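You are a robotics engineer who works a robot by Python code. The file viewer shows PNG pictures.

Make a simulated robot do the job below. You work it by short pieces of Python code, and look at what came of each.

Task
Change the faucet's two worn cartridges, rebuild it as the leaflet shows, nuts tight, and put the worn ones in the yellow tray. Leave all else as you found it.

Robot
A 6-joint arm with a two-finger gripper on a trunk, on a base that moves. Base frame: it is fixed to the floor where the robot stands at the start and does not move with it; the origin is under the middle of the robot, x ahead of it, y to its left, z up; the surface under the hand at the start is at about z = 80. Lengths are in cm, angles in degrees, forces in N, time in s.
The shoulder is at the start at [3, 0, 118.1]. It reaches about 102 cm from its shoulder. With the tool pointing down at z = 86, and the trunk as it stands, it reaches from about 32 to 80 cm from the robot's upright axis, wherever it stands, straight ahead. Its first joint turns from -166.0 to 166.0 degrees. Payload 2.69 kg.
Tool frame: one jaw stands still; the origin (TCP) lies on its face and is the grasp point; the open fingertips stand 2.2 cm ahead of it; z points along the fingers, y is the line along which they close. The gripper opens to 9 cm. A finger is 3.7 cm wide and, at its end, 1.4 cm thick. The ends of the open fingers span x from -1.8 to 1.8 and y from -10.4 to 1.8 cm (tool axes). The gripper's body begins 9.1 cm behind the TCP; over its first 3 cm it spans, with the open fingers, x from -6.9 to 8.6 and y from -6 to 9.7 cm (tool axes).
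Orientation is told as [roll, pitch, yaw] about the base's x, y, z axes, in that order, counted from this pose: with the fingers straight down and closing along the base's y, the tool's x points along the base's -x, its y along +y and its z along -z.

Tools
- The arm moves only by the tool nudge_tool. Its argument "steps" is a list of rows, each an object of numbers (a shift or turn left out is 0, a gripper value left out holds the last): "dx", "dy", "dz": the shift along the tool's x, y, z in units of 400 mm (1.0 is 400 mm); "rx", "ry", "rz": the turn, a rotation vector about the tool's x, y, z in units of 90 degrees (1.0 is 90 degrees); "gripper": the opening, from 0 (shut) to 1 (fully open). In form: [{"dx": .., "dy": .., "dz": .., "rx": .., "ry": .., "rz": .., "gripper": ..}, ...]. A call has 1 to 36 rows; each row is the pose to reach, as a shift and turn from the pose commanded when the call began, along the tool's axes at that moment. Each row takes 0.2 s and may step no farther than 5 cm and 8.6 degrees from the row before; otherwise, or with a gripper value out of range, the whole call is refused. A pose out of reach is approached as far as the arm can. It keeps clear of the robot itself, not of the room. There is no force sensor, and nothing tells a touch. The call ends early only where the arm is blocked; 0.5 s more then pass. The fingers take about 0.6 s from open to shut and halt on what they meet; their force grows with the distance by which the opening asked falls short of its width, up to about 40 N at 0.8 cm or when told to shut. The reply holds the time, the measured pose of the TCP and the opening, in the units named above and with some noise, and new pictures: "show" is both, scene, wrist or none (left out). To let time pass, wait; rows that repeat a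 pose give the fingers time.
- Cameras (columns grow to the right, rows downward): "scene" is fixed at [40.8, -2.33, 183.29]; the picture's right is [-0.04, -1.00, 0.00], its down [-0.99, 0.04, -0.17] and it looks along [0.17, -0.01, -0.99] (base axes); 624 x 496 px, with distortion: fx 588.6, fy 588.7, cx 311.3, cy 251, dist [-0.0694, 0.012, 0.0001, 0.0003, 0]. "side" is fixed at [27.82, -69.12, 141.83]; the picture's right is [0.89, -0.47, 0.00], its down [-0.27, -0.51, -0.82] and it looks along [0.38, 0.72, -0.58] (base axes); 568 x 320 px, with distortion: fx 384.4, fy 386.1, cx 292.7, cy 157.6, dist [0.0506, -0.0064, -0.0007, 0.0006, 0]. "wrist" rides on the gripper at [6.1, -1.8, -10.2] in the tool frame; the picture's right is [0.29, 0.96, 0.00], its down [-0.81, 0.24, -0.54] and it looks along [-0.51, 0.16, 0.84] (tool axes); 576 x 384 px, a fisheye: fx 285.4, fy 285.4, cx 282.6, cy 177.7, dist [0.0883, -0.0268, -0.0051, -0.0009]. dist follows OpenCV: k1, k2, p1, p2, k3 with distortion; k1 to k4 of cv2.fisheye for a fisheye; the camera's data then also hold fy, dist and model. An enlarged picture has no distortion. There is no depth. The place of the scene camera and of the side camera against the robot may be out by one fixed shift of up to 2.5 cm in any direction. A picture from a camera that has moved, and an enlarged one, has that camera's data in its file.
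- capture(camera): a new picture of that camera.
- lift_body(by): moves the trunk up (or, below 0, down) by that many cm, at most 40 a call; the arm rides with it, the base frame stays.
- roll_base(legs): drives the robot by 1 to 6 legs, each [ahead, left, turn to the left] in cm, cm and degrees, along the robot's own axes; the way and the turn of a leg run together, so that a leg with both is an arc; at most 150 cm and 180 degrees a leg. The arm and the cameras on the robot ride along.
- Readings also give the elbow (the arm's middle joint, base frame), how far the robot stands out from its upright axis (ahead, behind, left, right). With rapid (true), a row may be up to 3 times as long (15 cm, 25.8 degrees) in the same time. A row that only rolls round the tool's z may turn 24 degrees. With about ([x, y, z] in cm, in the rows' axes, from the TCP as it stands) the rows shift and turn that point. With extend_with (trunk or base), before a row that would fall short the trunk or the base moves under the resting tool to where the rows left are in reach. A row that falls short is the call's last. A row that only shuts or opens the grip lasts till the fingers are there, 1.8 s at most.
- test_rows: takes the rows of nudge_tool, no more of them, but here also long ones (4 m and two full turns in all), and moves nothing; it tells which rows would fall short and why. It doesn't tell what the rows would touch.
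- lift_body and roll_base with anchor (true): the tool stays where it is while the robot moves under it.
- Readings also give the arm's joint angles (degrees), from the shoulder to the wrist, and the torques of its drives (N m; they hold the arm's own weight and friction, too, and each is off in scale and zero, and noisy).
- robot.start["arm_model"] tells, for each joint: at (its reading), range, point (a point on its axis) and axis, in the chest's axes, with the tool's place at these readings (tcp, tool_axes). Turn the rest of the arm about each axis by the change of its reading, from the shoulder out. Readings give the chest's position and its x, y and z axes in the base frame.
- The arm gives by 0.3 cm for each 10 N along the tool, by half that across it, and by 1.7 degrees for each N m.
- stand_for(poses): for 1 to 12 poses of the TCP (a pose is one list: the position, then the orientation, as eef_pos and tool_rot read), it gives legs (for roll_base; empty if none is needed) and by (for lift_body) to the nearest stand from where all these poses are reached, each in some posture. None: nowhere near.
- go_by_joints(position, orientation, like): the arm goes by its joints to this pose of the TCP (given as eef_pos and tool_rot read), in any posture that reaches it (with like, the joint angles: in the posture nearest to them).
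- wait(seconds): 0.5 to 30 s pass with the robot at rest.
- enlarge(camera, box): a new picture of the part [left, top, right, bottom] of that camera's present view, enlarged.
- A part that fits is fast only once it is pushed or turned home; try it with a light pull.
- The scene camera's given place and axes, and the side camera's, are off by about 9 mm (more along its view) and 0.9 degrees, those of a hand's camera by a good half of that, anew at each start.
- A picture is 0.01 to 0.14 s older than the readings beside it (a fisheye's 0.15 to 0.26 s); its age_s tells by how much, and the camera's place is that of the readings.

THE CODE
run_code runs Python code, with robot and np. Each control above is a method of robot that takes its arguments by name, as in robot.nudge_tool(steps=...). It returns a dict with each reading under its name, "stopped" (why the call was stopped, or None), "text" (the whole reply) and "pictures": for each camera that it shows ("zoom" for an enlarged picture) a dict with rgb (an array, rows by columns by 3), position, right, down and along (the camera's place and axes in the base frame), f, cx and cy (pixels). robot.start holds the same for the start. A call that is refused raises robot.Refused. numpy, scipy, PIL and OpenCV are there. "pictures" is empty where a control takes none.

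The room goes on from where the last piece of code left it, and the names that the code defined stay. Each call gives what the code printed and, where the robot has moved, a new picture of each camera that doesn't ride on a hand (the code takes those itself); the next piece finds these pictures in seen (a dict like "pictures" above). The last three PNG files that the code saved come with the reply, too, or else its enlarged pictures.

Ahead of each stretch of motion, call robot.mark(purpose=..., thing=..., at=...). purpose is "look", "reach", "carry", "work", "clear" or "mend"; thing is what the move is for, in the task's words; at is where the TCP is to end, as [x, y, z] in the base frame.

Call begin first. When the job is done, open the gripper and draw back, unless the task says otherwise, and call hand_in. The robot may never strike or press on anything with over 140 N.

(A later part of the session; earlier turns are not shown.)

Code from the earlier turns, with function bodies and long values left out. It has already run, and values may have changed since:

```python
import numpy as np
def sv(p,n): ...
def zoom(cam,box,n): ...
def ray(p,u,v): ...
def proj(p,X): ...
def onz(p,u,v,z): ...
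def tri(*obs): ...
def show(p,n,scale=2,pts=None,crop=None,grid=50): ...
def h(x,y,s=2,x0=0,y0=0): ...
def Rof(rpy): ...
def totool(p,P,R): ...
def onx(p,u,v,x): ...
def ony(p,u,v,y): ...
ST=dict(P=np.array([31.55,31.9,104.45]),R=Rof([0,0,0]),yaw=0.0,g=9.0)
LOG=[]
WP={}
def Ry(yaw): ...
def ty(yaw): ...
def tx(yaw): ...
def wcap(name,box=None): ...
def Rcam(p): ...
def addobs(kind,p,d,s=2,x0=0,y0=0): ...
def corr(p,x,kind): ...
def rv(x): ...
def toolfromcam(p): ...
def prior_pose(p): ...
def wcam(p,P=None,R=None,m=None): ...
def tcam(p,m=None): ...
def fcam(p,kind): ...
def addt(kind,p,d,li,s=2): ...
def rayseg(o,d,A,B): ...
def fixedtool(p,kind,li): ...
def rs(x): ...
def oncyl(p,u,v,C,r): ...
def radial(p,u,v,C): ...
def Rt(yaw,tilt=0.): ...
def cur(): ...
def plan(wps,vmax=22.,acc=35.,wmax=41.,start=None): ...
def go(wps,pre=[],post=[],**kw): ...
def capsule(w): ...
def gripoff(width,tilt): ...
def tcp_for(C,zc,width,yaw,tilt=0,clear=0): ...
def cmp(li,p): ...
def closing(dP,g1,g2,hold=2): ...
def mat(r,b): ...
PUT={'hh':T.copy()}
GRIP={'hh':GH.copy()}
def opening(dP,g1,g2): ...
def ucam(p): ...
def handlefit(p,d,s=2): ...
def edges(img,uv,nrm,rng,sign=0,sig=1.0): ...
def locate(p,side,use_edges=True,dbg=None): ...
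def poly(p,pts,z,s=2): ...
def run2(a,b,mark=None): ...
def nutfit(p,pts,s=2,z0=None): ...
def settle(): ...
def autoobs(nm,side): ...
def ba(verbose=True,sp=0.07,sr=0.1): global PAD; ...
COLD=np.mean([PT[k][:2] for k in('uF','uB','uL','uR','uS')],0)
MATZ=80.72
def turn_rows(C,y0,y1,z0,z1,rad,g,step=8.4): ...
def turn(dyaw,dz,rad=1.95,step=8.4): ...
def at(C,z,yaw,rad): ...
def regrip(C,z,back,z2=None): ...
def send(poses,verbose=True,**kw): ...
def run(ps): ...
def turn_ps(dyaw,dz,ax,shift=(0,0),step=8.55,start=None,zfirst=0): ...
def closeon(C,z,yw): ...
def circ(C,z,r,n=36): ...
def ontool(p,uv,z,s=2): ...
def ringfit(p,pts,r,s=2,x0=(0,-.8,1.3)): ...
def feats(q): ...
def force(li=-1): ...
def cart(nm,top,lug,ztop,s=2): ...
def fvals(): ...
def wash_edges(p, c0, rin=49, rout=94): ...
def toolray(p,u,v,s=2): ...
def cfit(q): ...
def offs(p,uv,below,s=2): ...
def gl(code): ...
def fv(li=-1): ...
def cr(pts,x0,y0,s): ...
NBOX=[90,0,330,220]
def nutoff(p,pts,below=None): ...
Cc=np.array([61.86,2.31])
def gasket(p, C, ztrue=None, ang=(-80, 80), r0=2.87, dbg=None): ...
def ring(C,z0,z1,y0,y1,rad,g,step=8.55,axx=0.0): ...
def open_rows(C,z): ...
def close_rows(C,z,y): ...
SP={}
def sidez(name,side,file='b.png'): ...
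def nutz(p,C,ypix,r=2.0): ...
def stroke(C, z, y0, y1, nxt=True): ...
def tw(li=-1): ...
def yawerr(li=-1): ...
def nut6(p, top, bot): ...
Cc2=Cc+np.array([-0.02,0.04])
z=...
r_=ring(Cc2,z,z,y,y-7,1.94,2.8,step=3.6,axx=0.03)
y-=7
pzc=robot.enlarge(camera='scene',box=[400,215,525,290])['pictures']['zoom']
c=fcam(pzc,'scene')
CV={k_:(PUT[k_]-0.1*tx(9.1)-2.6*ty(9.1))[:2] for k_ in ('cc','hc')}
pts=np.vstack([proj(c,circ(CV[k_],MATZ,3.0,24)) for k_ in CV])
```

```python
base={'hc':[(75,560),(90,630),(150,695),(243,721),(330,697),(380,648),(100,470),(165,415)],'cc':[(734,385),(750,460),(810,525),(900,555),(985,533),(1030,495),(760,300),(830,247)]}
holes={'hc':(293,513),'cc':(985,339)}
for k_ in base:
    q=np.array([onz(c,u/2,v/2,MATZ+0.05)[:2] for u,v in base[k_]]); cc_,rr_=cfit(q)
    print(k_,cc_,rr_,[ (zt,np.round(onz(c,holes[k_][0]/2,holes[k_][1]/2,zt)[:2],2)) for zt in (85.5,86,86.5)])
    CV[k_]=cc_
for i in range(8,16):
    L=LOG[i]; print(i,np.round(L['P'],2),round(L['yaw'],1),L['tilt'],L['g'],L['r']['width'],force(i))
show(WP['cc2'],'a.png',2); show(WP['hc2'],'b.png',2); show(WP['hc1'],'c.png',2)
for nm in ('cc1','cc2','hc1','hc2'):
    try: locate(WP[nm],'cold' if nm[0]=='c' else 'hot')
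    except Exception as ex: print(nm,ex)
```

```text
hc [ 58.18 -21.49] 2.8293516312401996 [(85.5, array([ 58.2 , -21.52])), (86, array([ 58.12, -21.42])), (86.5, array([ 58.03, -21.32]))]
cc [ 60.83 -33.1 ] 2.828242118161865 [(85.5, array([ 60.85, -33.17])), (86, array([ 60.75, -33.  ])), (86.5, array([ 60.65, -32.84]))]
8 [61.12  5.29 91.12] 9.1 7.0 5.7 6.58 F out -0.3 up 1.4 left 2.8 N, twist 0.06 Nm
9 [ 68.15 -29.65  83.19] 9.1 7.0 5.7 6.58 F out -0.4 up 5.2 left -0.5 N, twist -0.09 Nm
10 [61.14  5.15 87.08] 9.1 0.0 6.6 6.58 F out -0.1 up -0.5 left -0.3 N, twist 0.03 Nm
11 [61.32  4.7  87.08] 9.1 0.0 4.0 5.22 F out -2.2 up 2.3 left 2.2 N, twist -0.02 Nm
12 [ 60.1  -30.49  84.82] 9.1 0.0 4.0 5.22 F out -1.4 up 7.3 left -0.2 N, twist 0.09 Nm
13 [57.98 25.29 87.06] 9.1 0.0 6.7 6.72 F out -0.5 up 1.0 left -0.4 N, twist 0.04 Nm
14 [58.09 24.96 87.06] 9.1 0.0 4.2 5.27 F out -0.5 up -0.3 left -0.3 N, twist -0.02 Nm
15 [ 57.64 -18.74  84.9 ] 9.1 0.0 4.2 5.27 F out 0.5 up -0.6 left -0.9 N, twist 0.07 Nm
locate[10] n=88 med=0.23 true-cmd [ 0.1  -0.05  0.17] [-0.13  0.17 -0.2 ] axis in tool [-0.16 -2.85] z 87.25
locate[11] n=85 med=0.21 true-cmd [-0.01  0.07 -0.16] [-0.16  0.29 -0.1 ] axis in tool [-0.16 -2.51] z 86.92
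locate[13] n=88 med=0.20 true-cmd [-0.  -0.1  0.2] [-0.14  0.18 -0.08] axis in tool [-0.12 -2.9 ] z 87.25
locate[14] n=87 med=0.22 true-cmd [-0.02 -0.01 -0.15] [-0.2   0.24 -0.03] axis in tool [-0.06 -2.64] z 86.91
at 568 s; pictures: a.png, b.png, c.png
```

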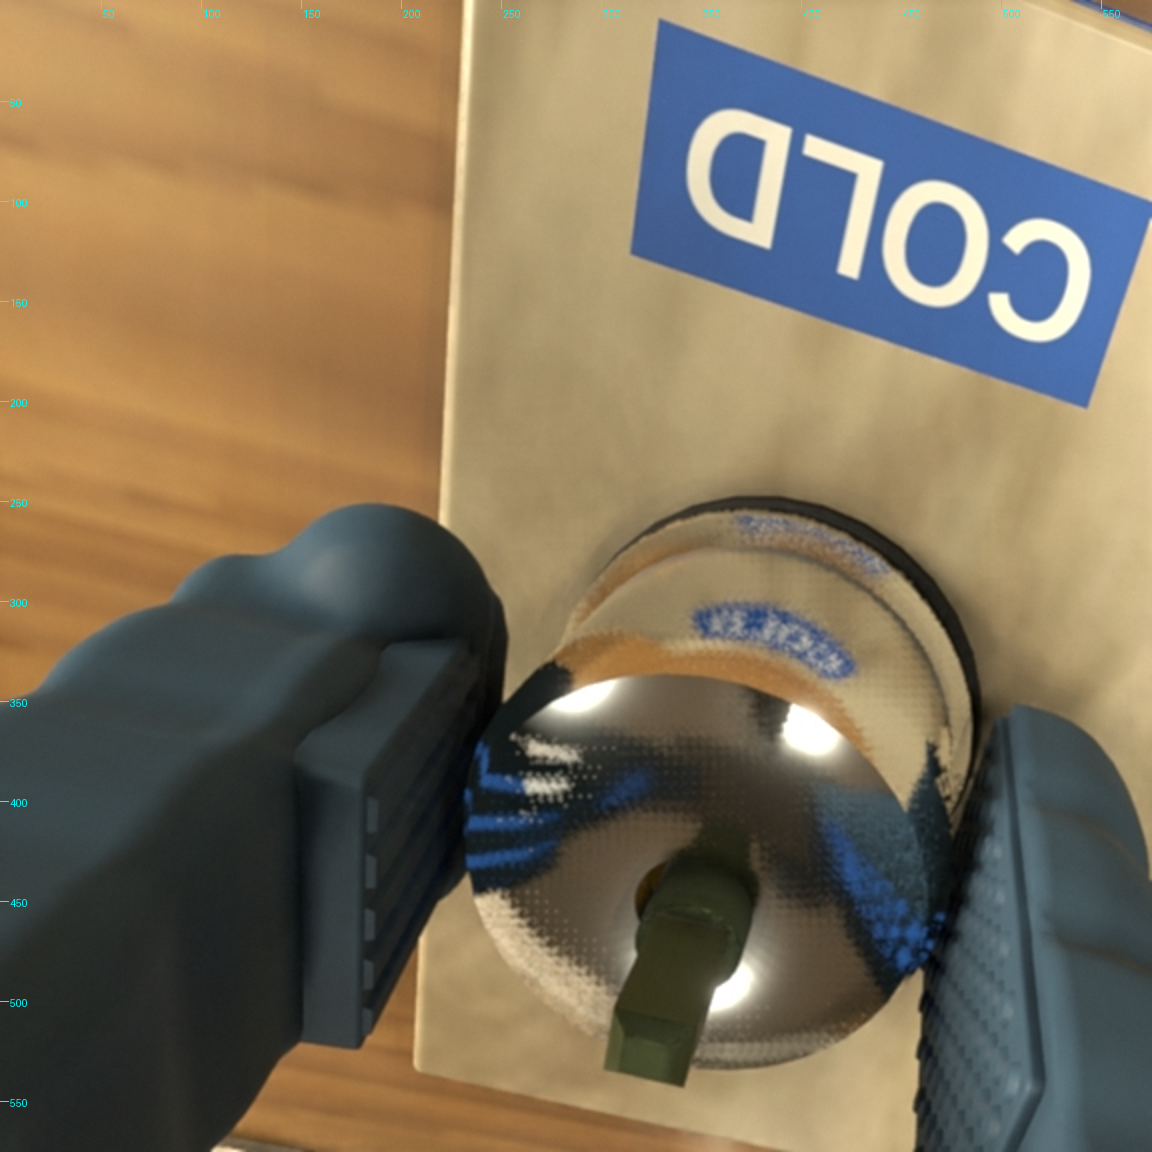

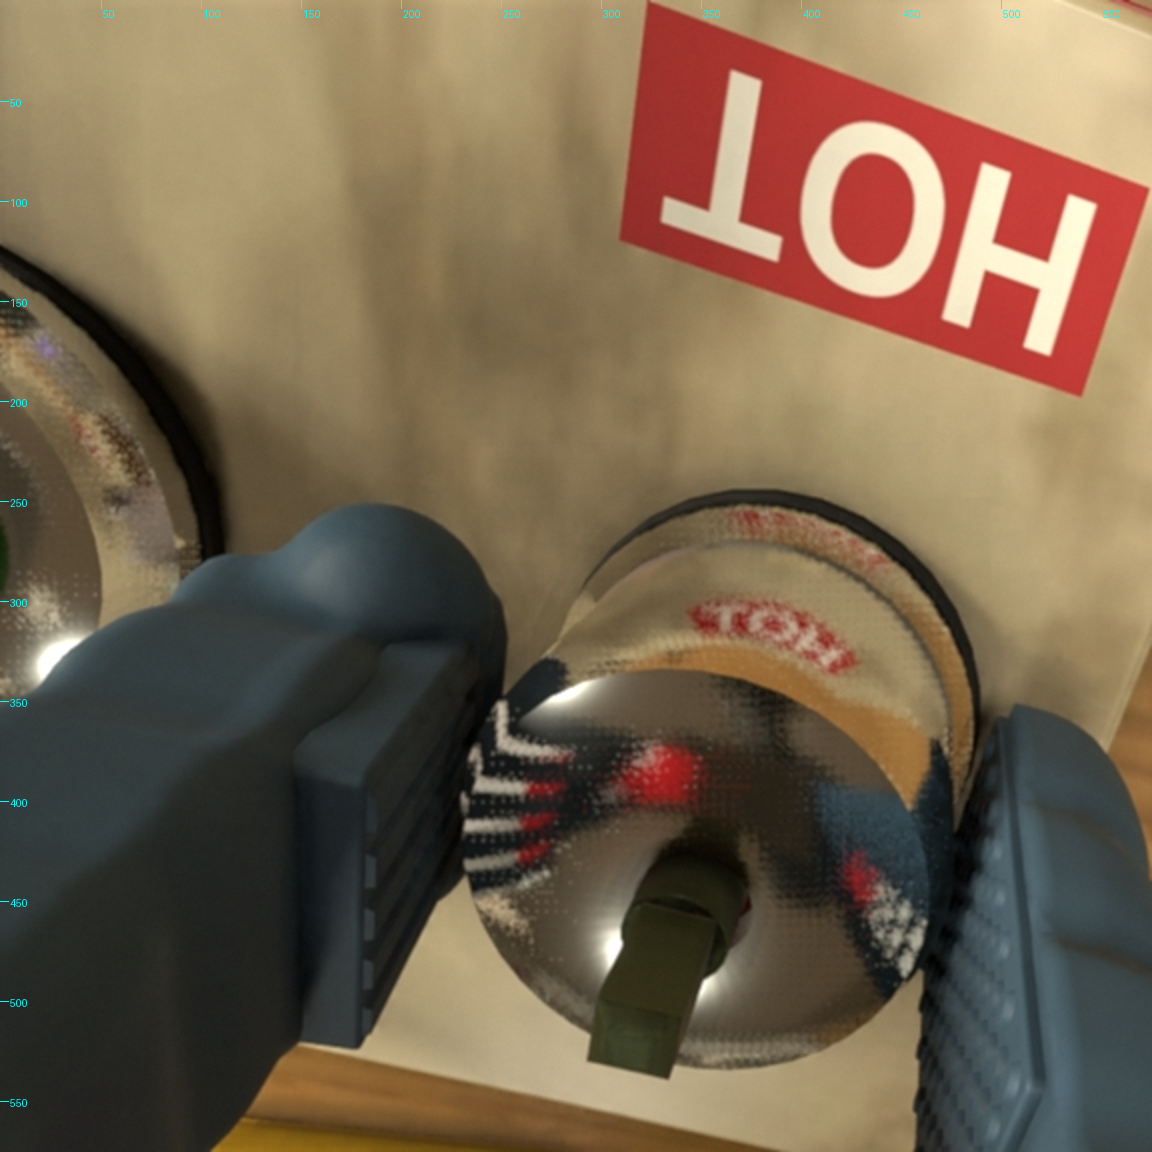

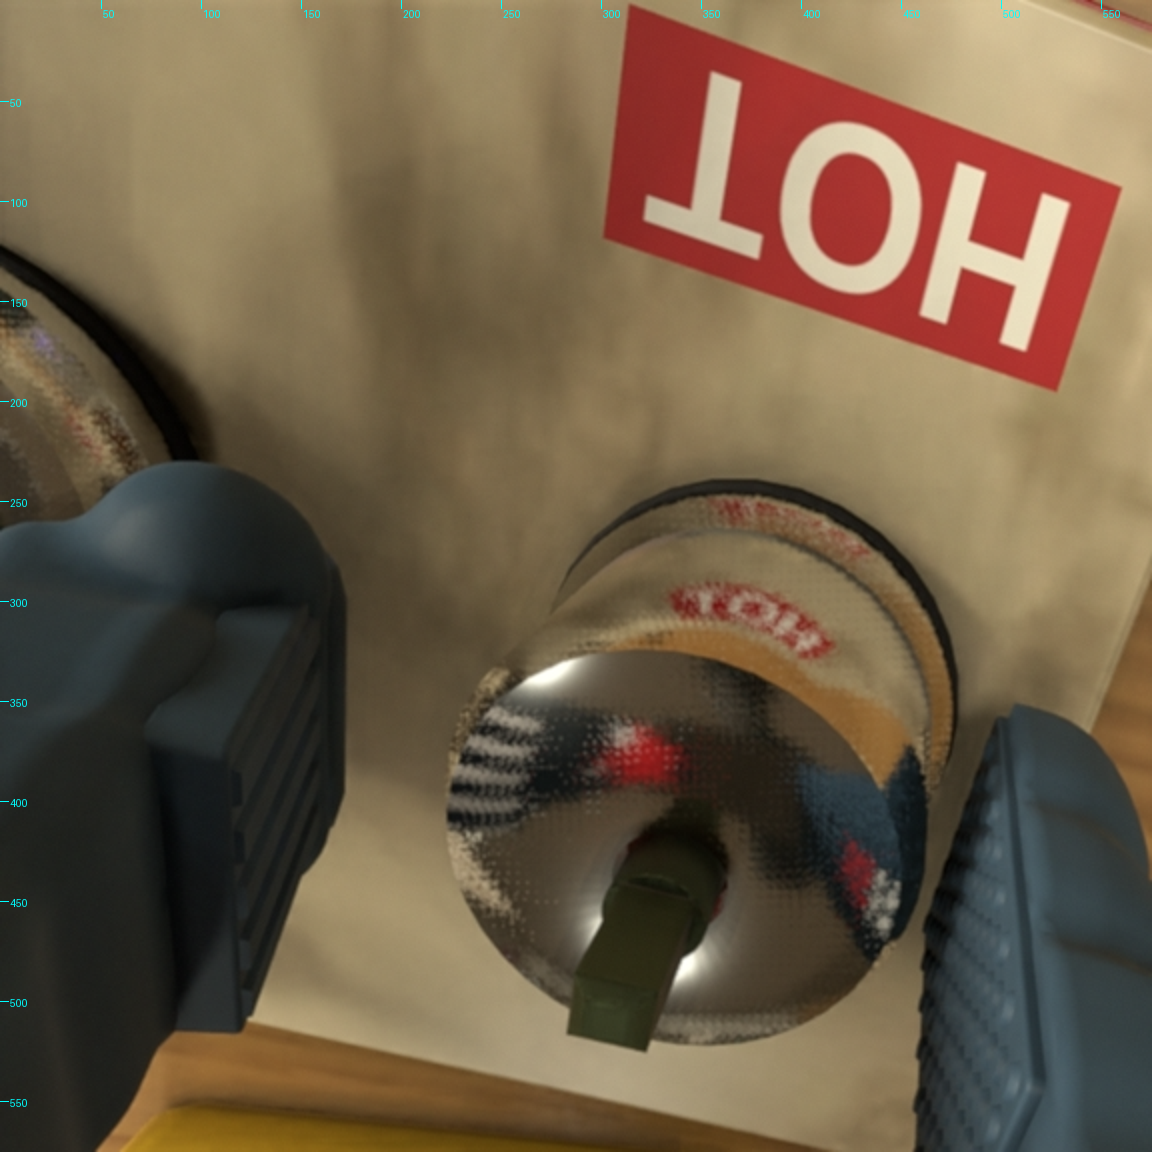

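```python
CV['cc']=np.array([60.83,-33.12])
y=ST['yaw']
robot.mark(purpose='clear',thing='nut',at=[63.5,0.6,94.0])
o=open_rows(Cc2,86.87)
top=o[-1][0].copy(); top[2]=95.5
G=np.r_[CV['cc'],85.0]+3.1*ty(9.1)
ps=plan([dict(p=top,yaw=y,tilt=0,g=5.0,r=2.5),dict(p=np.r_[G[:2],92.5],yaw=9.1,tilt=0,g=6.7,r=2.5),dict(p=np.r_[G[:2],88.5],yaw=9.1,tilt=0,g=6.7,r=0.3),dict(p=G,yaw=9.1,tilt=0,g=6.7,v=8)],start=o[-1])
for q in ps: print(np.round(q[0],2),round(q[1],1),q[3])
k=3
ps2=ps+[ps[-1]]*2
run2(o+ps2[:k],ps2[k:],dict(purpose='reach',thing='cover',at=[float(x) for x in np.round(G,2)]))
print(force())
wcap('cc5',NBOX)
show(WP['cc5'],'a.png',2)
pz=robot.enlarge(camera='scene',box=[260,212,310,262])['pictures']['zoom']; show(pz,'b.png',2); SP['ctop']=pz
```

```text
[63.55  0.64 87.57] -135.0 5.0
[63.55  0.64 89.65] -135.0 5.0
[63.55  0.64 93.13] -135.0 5.0
[63.42 -0.65 95.37] -129.0 6.7
[63.23 -2.39 95.2 ] -120.8 6.7
[63.05 -4.13 95.03] -112.6 6.7
[62.87 -5.87 94.86] -104.4 6.7
[62.69 -7.61 94.69] -96.3 6.7
[62.51 -9.35 94.52] -88.1 6.7
[ 62.32 -11.09  94.35] -79.9 6.7
[ 62.14 -12.83  94.18] -71.8 6.7
[ 61.96 -14.57  94.01] -63.6 6.7
[ 61.78 -16.32  93.84] -55.4 6.7
[ 61.6  -18.06  93.67] -47.2 6.7
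[ 61.41 -19.8   93.5 ] -39.1 6.7
[ 61.23 -21.54  93.33] -30.9 6.7
[ 61.05 -23.28  93.16] -22.7 6.7
[ 60.87 -25.02  92.99] -14.6 6.7
[ 60.68 -26.76  92.82] -6.4 6.7
[ 60.5  -28.5   92.65] 1.8 6.7
[ 60.35 -29.99  91.5 ] 8.8 6.7
[ 60.34 -30.06  88.9 ] 9.1 6.7
[ 60.34 -30.06  87.27] 9.1 6.7
[ 60.34 -30.06  85.7 ] 9.1 6.7
[ 60.34 -30.06  85.  ] 9.1 6.7
[162] t 574.9 rows 30 stopped None | cmd [ 60.34 -30.06  85.  ] 9.1 0.0 | err [-0.01 -0.02 -0.05] [ 0.3   0.05 -0.1 ] w 6.62
   q [27.8, 60.5, 0.0, 79.4, 0.4, 40.0, -37.1] tau [0.67, -34.26, -0.88, -7.43, -0.1, -0.2, 0.07] chest [0.46, -0.25, 118.55]
F out -0.2 up 0.5 left -0.2 N, twist 0.07 Nm
at 575 s; pictures: scene, side, a.png, b.png
```

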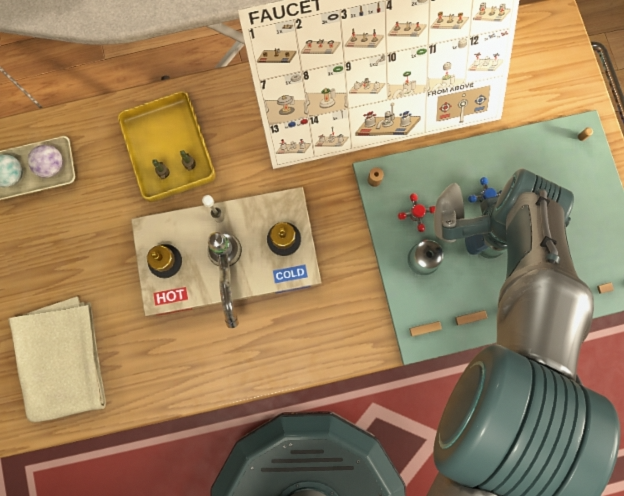

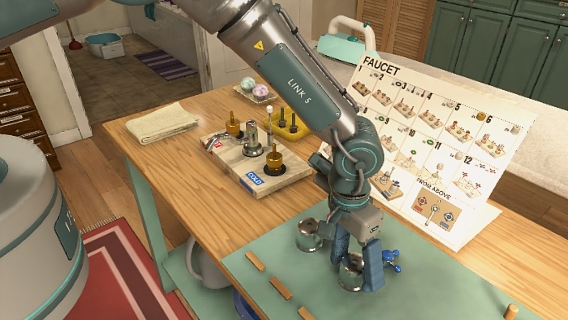

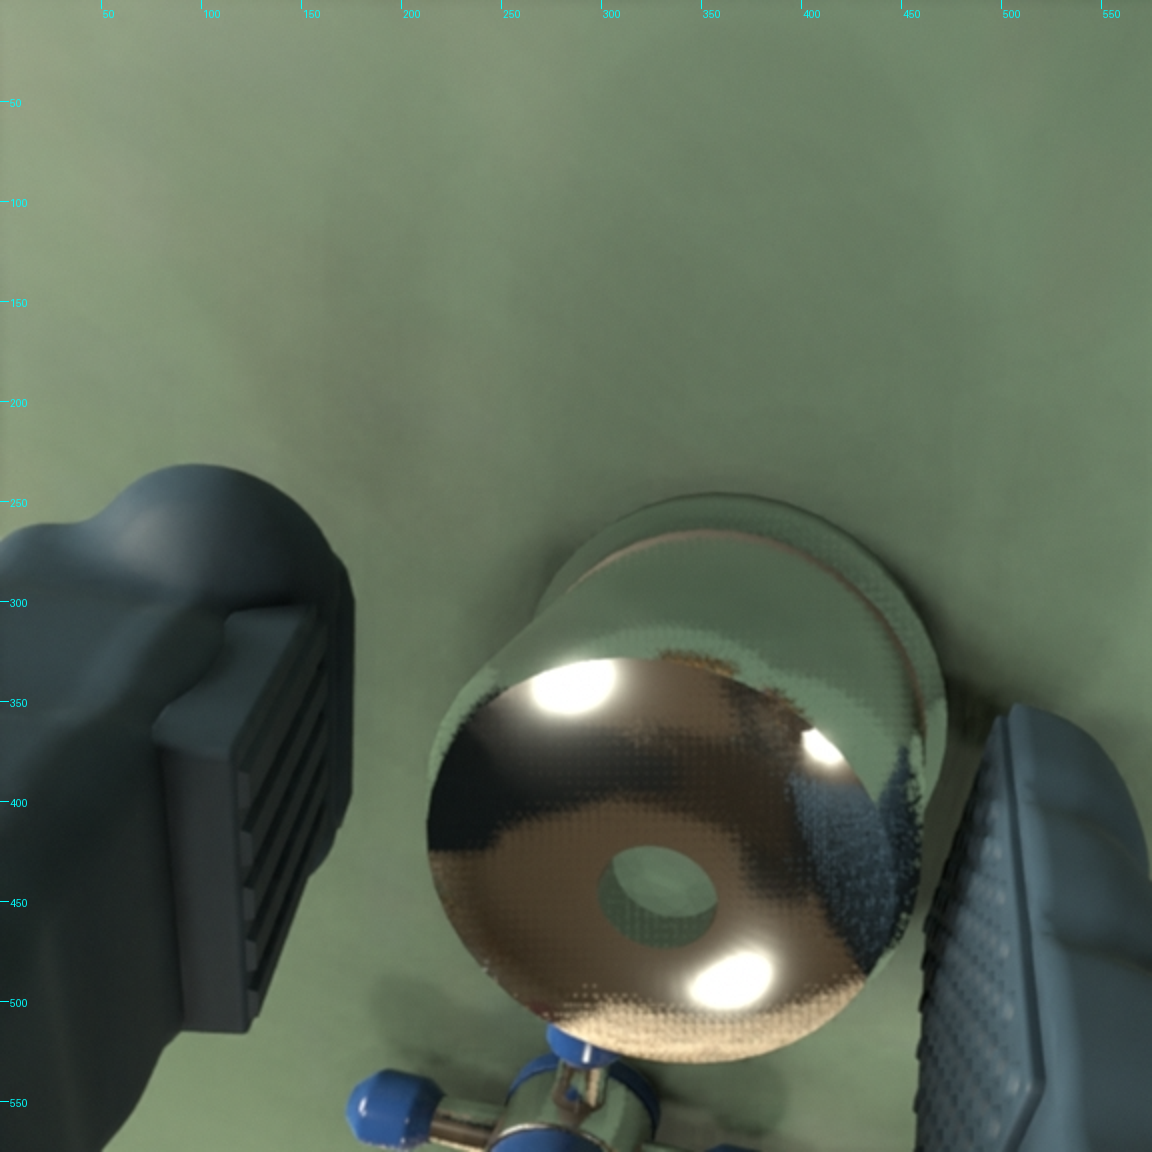

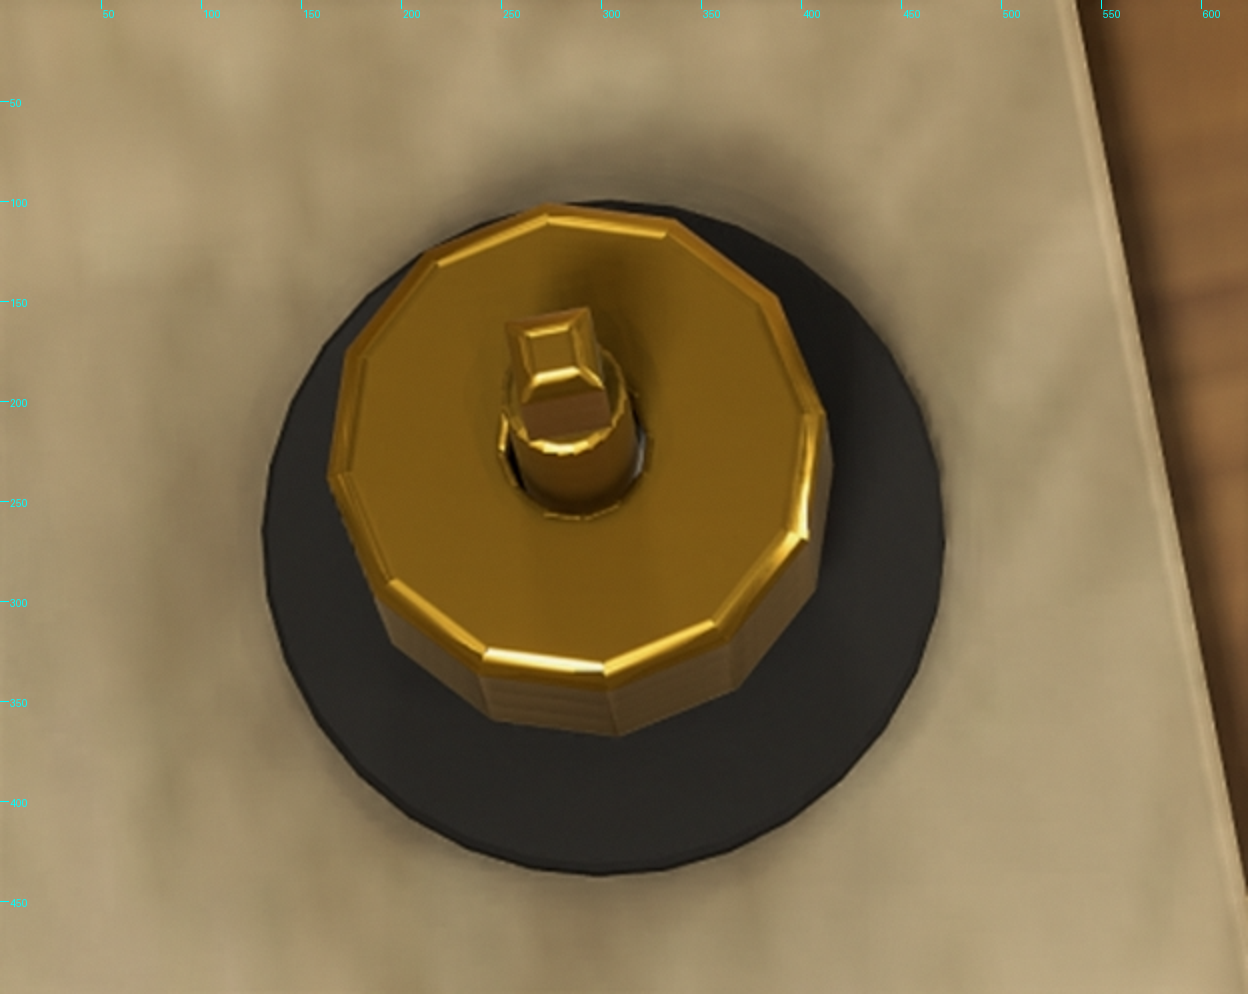

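```python
bp=[(540,610),(580,545),(650,503),(720,492),(800,508),(870,555),(925,625),(947,710),(935,790)]
hp=[(598,890),(612,856),(650,845),(695,858),(718,900),(705,937),(665,948),(620,932)]
for b in (4.0,4.15,4.3): print(b,cfit(offs(WP['cc5'],bp,b)),cfit(offs(WP['cc5'],hp,b-4.88)))
cc_=cfit(offs(WP['cc5'],hp,-0.73))[0]
dP=(cc_[0]+0.02)*0.7*tx(9.1)+(cc_[1]+2.66)*ty(9.1)+np.array([0,0,-0.03])
print(dP)
run(closing(dP,5.6,4.2))
GRIP['cc_b']=ST['P'].copy()
print(force())
wcap('cc6',NBOX)
show(WP['cc6'],'a.png',2)
```

```text
4.0 (array([-0.2 , -2.96]), np.float64(2.8457799571262714)) (array([-0.17, -2.93]), np.float64(0.594572492818748))
4.15 (array([-0.26, -2.97]), np.float64(2.8764050284192657)) (array([-0.27, -2.95]), np.float64(0.6044180582884184))
4.3 (array([-0.33, -2.99]), np.float64(2.9070300997122596)) (array([-0.37, -2.97]), np.float64(0.6142636237581091))
[ 0.22 -0.26 -0.03]
[163] t 576.5 rows 5 stopped None | cmd [ 60.56 -30.31  84.97] 9.1 0.0 | err [ 0.   -0.04 -0.19] [-0.05  0.3  -0.1 ] w 5.25
   q [27.7, 61.0, 0.0, 78.4, -0.4, 40.5, -36.5] tau [0.47, -34.75, -1.13, -6.96, 0.22, -0.05, -0.01] chest [0.47, -0.27, 118.55]
F out 0.6 up 0.1 left -0.5 N, twist -0.01 Nm
at 577 s; pictures: scene, side, a.png
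```

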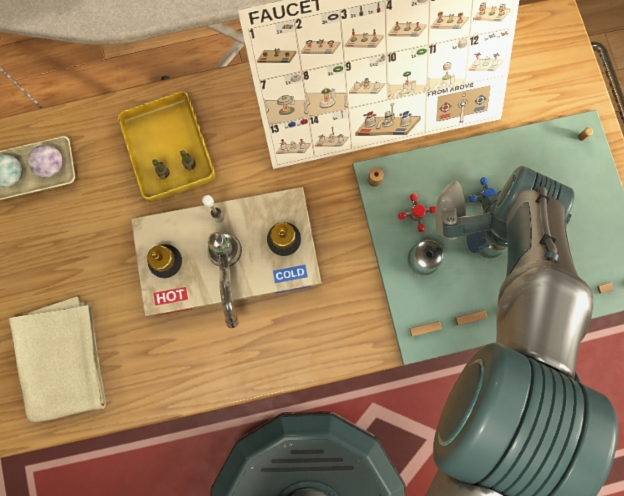

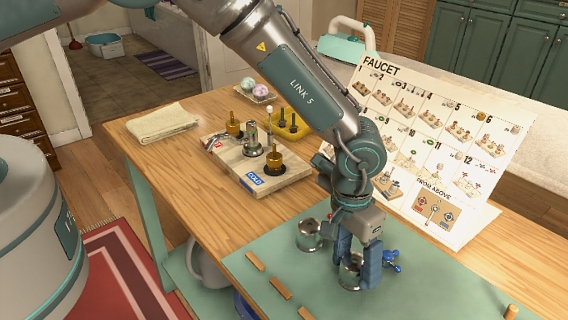

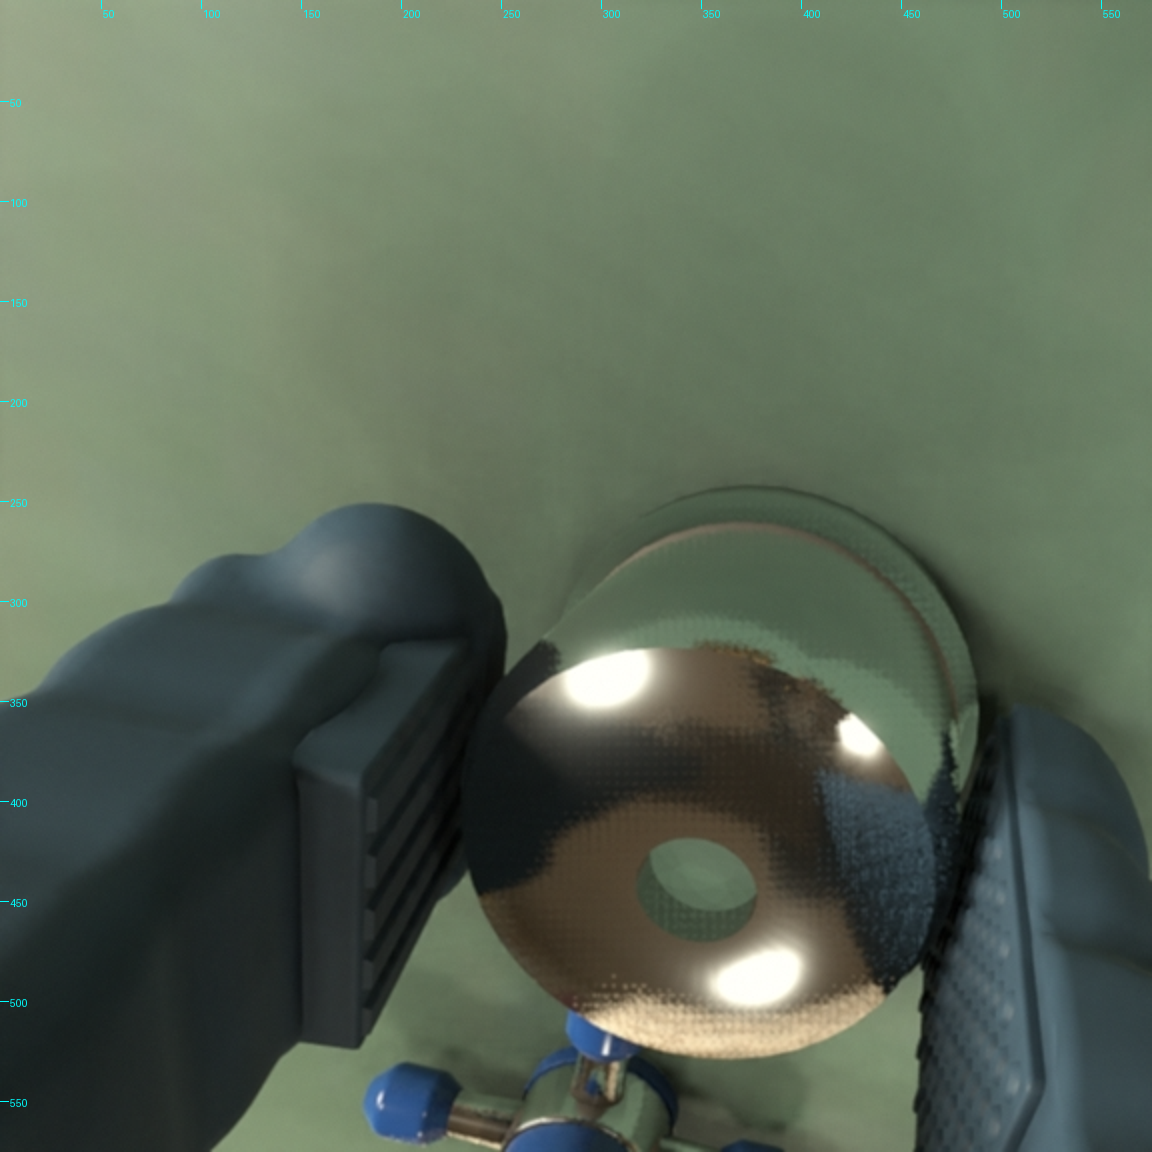

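```python
bp=[(565,610),(610,545),(680,497),(755,486),(830,503),(900,550),(955,622),(978,705),(968,780)]
hp=[(636,885),(650,850),(690,837),(735,852),(757,893),(743,930),(703,942),(657,925)]
for b in (3.85,4.0): print(b,cfit(offs(WP['cc6'],bp,b)),cfit(offs(WP['cc6'],hp,b-4.88)))
cvc=cfit(offs(WP['cc6'],hp,-0.9))[0]
H=np.r_[COLD,90.9]-cvc[0]*tx(9.1)-cvc[1]*ty(9.1)+[0.02,-0.05,0]
print(H)
P=ST['P'].copy()
robot.mark(purpose='carry',thing='cover',at=[float(H[0]),float(H[1]),86.9])
go([dict(p=np.r_[P[:2],95.0],yaw=9.1,tilt=0,g=4.2,r=3.5),dict(p=np.r_[H[:2],97.0],yaw=9.1,tilt=0,g=4.2,r=2.0),dict(p=H,yaw=9.1,tilt=0,g=4.2,v=10)],post=[(H,9.1,0,4.2)]*3)
print(force())
wcap('cc7',NBOX)
locate(WP['cc7'],'cold')
show(WP['cc7'],'a.png',2)
sidez('c7','cold')
```

```text
3.85 (array([ 0.01, -2.59]), np.float64(2.839003623047637)) (array([ 0.12, -2.57]), np.float64(0.5858375797241532))
4.0 (array([-0.05, -2.6 ]), np.float64(2.869888136292167)) (array([ 0.02, -2.58]), np.float64(0.5957018462321393))
[61.5   4.81 90.9 ]
[164] t 581.3 rows 19 stopped None | cmd [61.5   4.81 90.9 ] 9.1 0 | err [-0.1  -0.26 -0.12] [-0.05  0.3  -0.1 ] w 5.25
   q [-4.5, 48.3, 0.0, 95.2, -0.2, 36.6, -4.4] tau [0.77, -31.78, -1.07, -7.27, -0.16, -0.12, 0.08] chest [0.35, 0.11, 118.55]
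F out 0.1 up -1.7 left -0.0 N, twist 0.08 Nm
locate[164] n=88 med=0.11 true-cmd [-0.03 -0.16 -0.12] [-0.11  0.28 -0.12] axis in tool [-0.01 -2.38] z 90.78
at 581 s; pictures: scene, side, a.png, b.png
```

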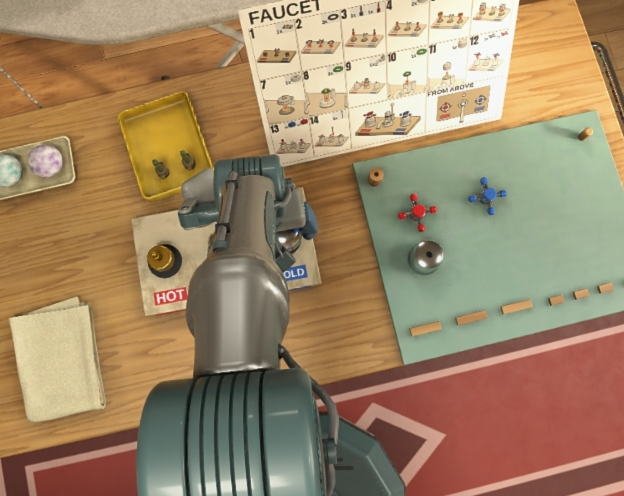

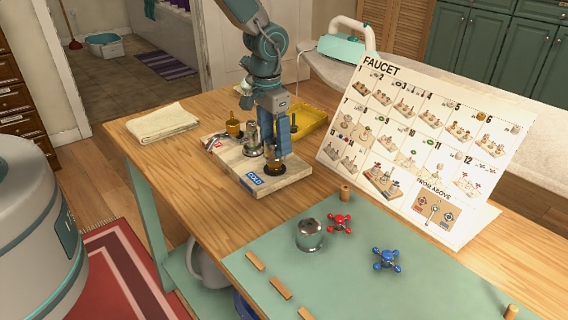

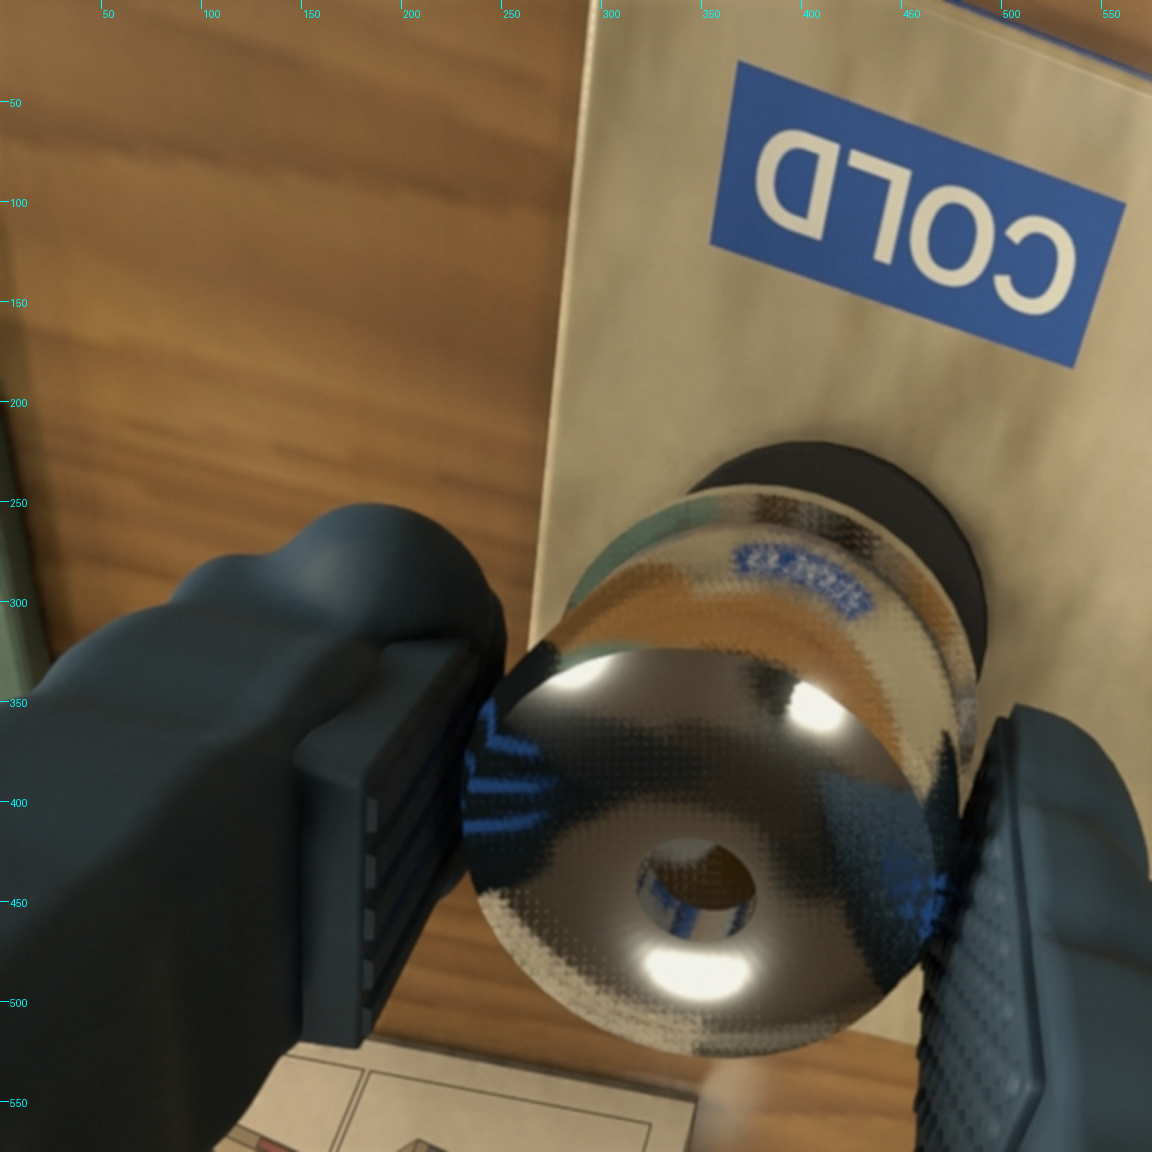

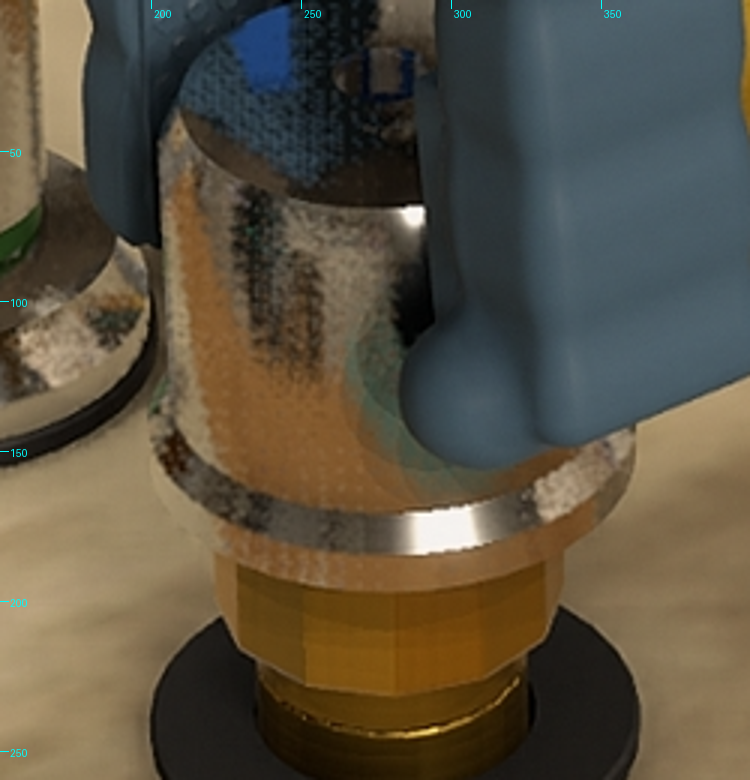

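```python
A=ST['P']+0.21*ty(9.1)-0.02*tx(9.1)
run([(np.r_[A[:2],z],9.1,0,4.2) for z in (90.8,90.5,90.15,89.9,89.9,89.9)])
print(force())
wcap('cc8',NBOX)
locate(WP['cc8'],'cold')
show(WP['cc8'],'a.png',5,crop=[290,390,410,500])
```

```text
[165] t 582.6 rows 6 stopped None | cmd [61.49  5.02 89.9 ] 9.1 0 | err [ 0.11 -0.31  0.74] [-0.56  0.32 -0.3 ] w 5.25
   q [-4.9, 49.0, 0.0, 94.2, -0.8, 37.1, -3.4] tau [-0.31, -19.12, -1.06, -6.19, 0.56, -1.81, -0.03] chest [0.17, -0.17, 118.59]
F out -7.4 up 21.9 left -1.8 N, twist -0.03 Nm
locate[165] n=88 med=0.12 true-cmd [ 0.01 -0.28  0.78] [-0.54  0.35 -0.28] axis in tool [ 0.03 -2.46] z 90.68
at 583 s; pictures: scene, side, a.png
```

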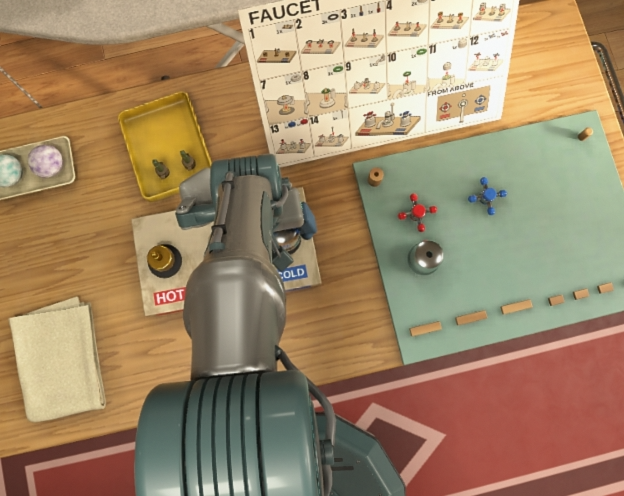

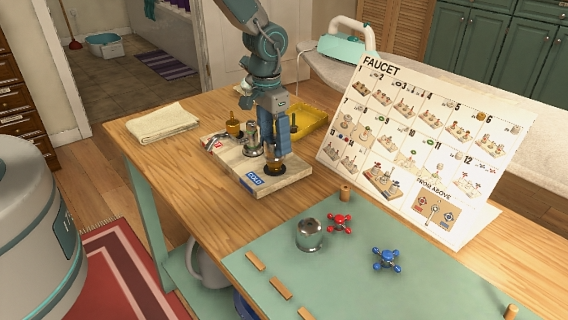

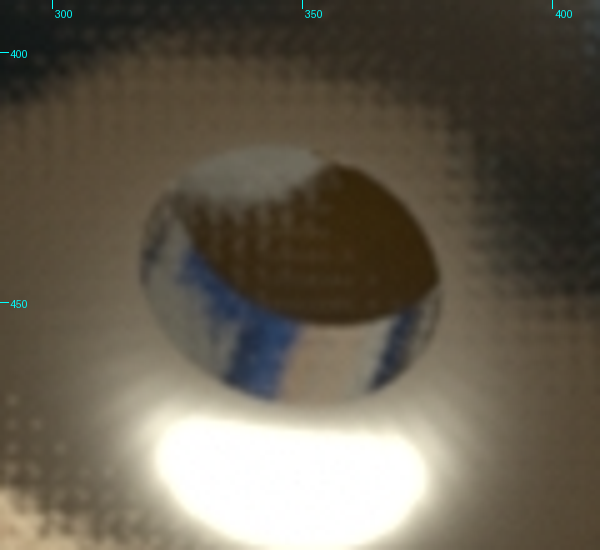

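```python
robot.mark(purpose='mend',thing='cover',at=[float(A[0]),float(A[1]),91.0])
run([(np.r_[A[:2],z],9.1,0,4.2) for z in (90.5,91.0,91.0,91.0,91.0)])
print(force())
wcap('cc9',NBOX)
locate(WP['cc9'],'cold')
show(WP['cc9'],'a.png',2)
sidez('c8','cold')
```

```text
[166] t 583.7 rows 5 stopped None | cmd [61.49  5.02 91.  ] 9.1 0 | err [ 0.04 -0.16 -0.13] [-0.15  0.28 -0.1 ] w 5.25
   q [-4.8, 48.4, 0.0, 95.0, -0.2, 36.7, -4.0] tau [1.16, -31.44, -0.89, -7.71, -0.08, -0.09, 0.05] chest [0.4, -0.05, 118.62]
F out 0.0 up -1.7 left 0.6 N, twist 0.05 Nm
locate[166] n=88 med=0.14 true-cmd [ 0.03 -0.14 -0.22] [-0.13  0.32 -0.09] axis in tool [ 0.08 -2.59] z 90.78
at 584 s; pictures: scene, side, a.png, b.png
```

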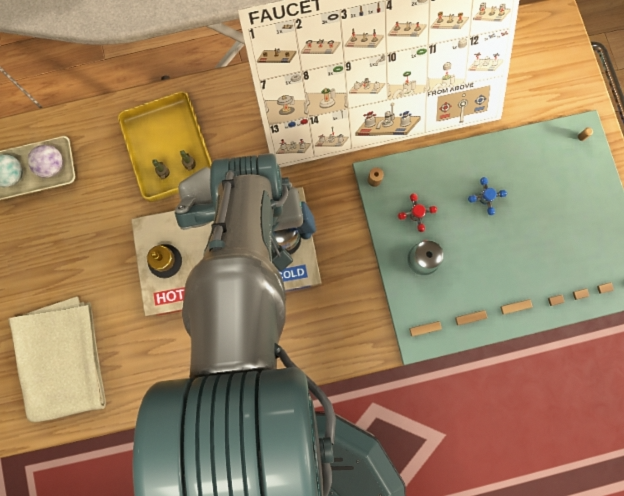

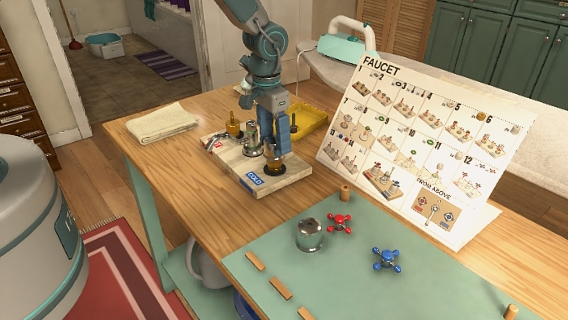

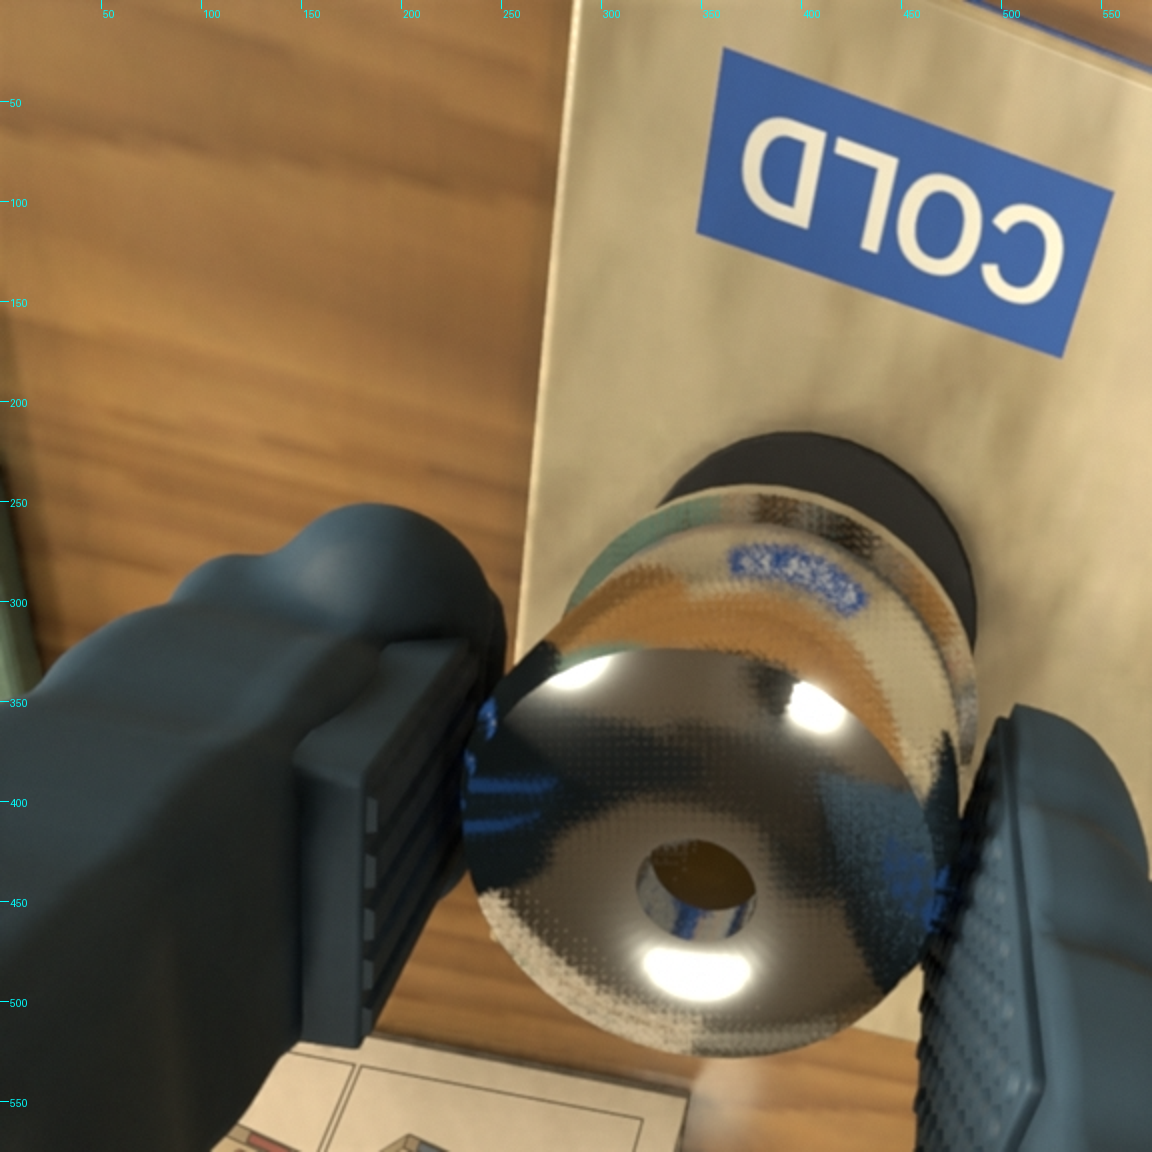

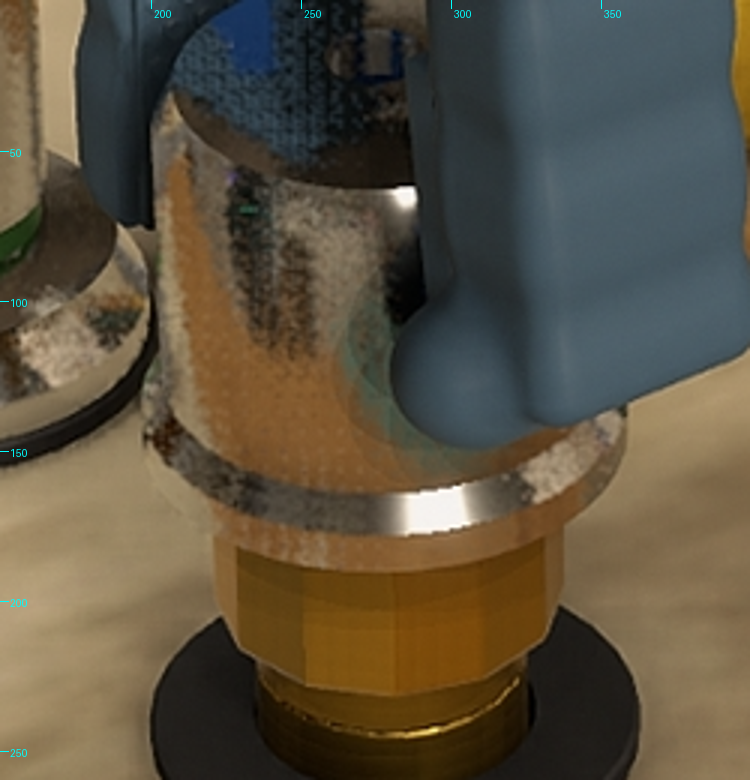

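```python
A=ST['P']+0.04*tx(9.1)
robot.mark(purpose='carry',thing='cover',at=[float(A[0]),float(A[1]),86.9])
run([(np.r_[A[:2],z],9.1,0,4.2) for z in (90.85,90.65,90.45,90.3)])
print(force()); f=fv()
if f[1]<3:
    run([(np.r_[A[:2],z],9.1,0,4.2) for z in (90.05,89.9,89.9,89.9)])
    print(force())
wcap('cc10',NBOX)
locate(WP['cc10'],'cold')
show(WP['cc10'],'a.png',5,crop=[290,390,410,500])
sidez('c9','cold')
```

```text
[167] t 584.9 rows 4 stopped None | cmd [61.45  5.02 90.3 ] 9.1 0 | err [ 0.13 -0.14 -0.17] [-0.15  0.28 -0.1 ] w 5.25
   q [-4.8, 49.0, 0.0, 95.0, -0.2, 36.0, -4.0] tau [0.62, -31.28, -1.21, -7.62, -0.1, -0.08, 0.04] chest [0.39, -0.06, 118.63]
F out -0.0 up -1.4 left -0.3 N, twist 0.04 Nm
[168] t 585.8 rows 4 stopped None | cmd [61.45  5.02 89.9 ] 9.1 0 | err [ 0.13 -0.15 -0.1 ] [-0.15  0.28 -0.1 ] w 5.25
   q [-4.8, 49.4, 0.0, 95.0, -0.2, 35.7, -4.1] tau [0.89, -32.28, -0.83, -7.22, -0.05, -0.15, -0.03] chest [0.39, -0.06, 118.63]
F out 0.1 up -2.1 left 0.1 N, twist -0.03 Nm
locate[168] n=88 med=0.13 true-cmd [ 0.02 -0.19 -0.14] [-0.18  0.31 -0.09] axis in tool [ 0.02 -2.54] z 89.76
at 586 s; pictures: scene, side, a.png, b.png
```

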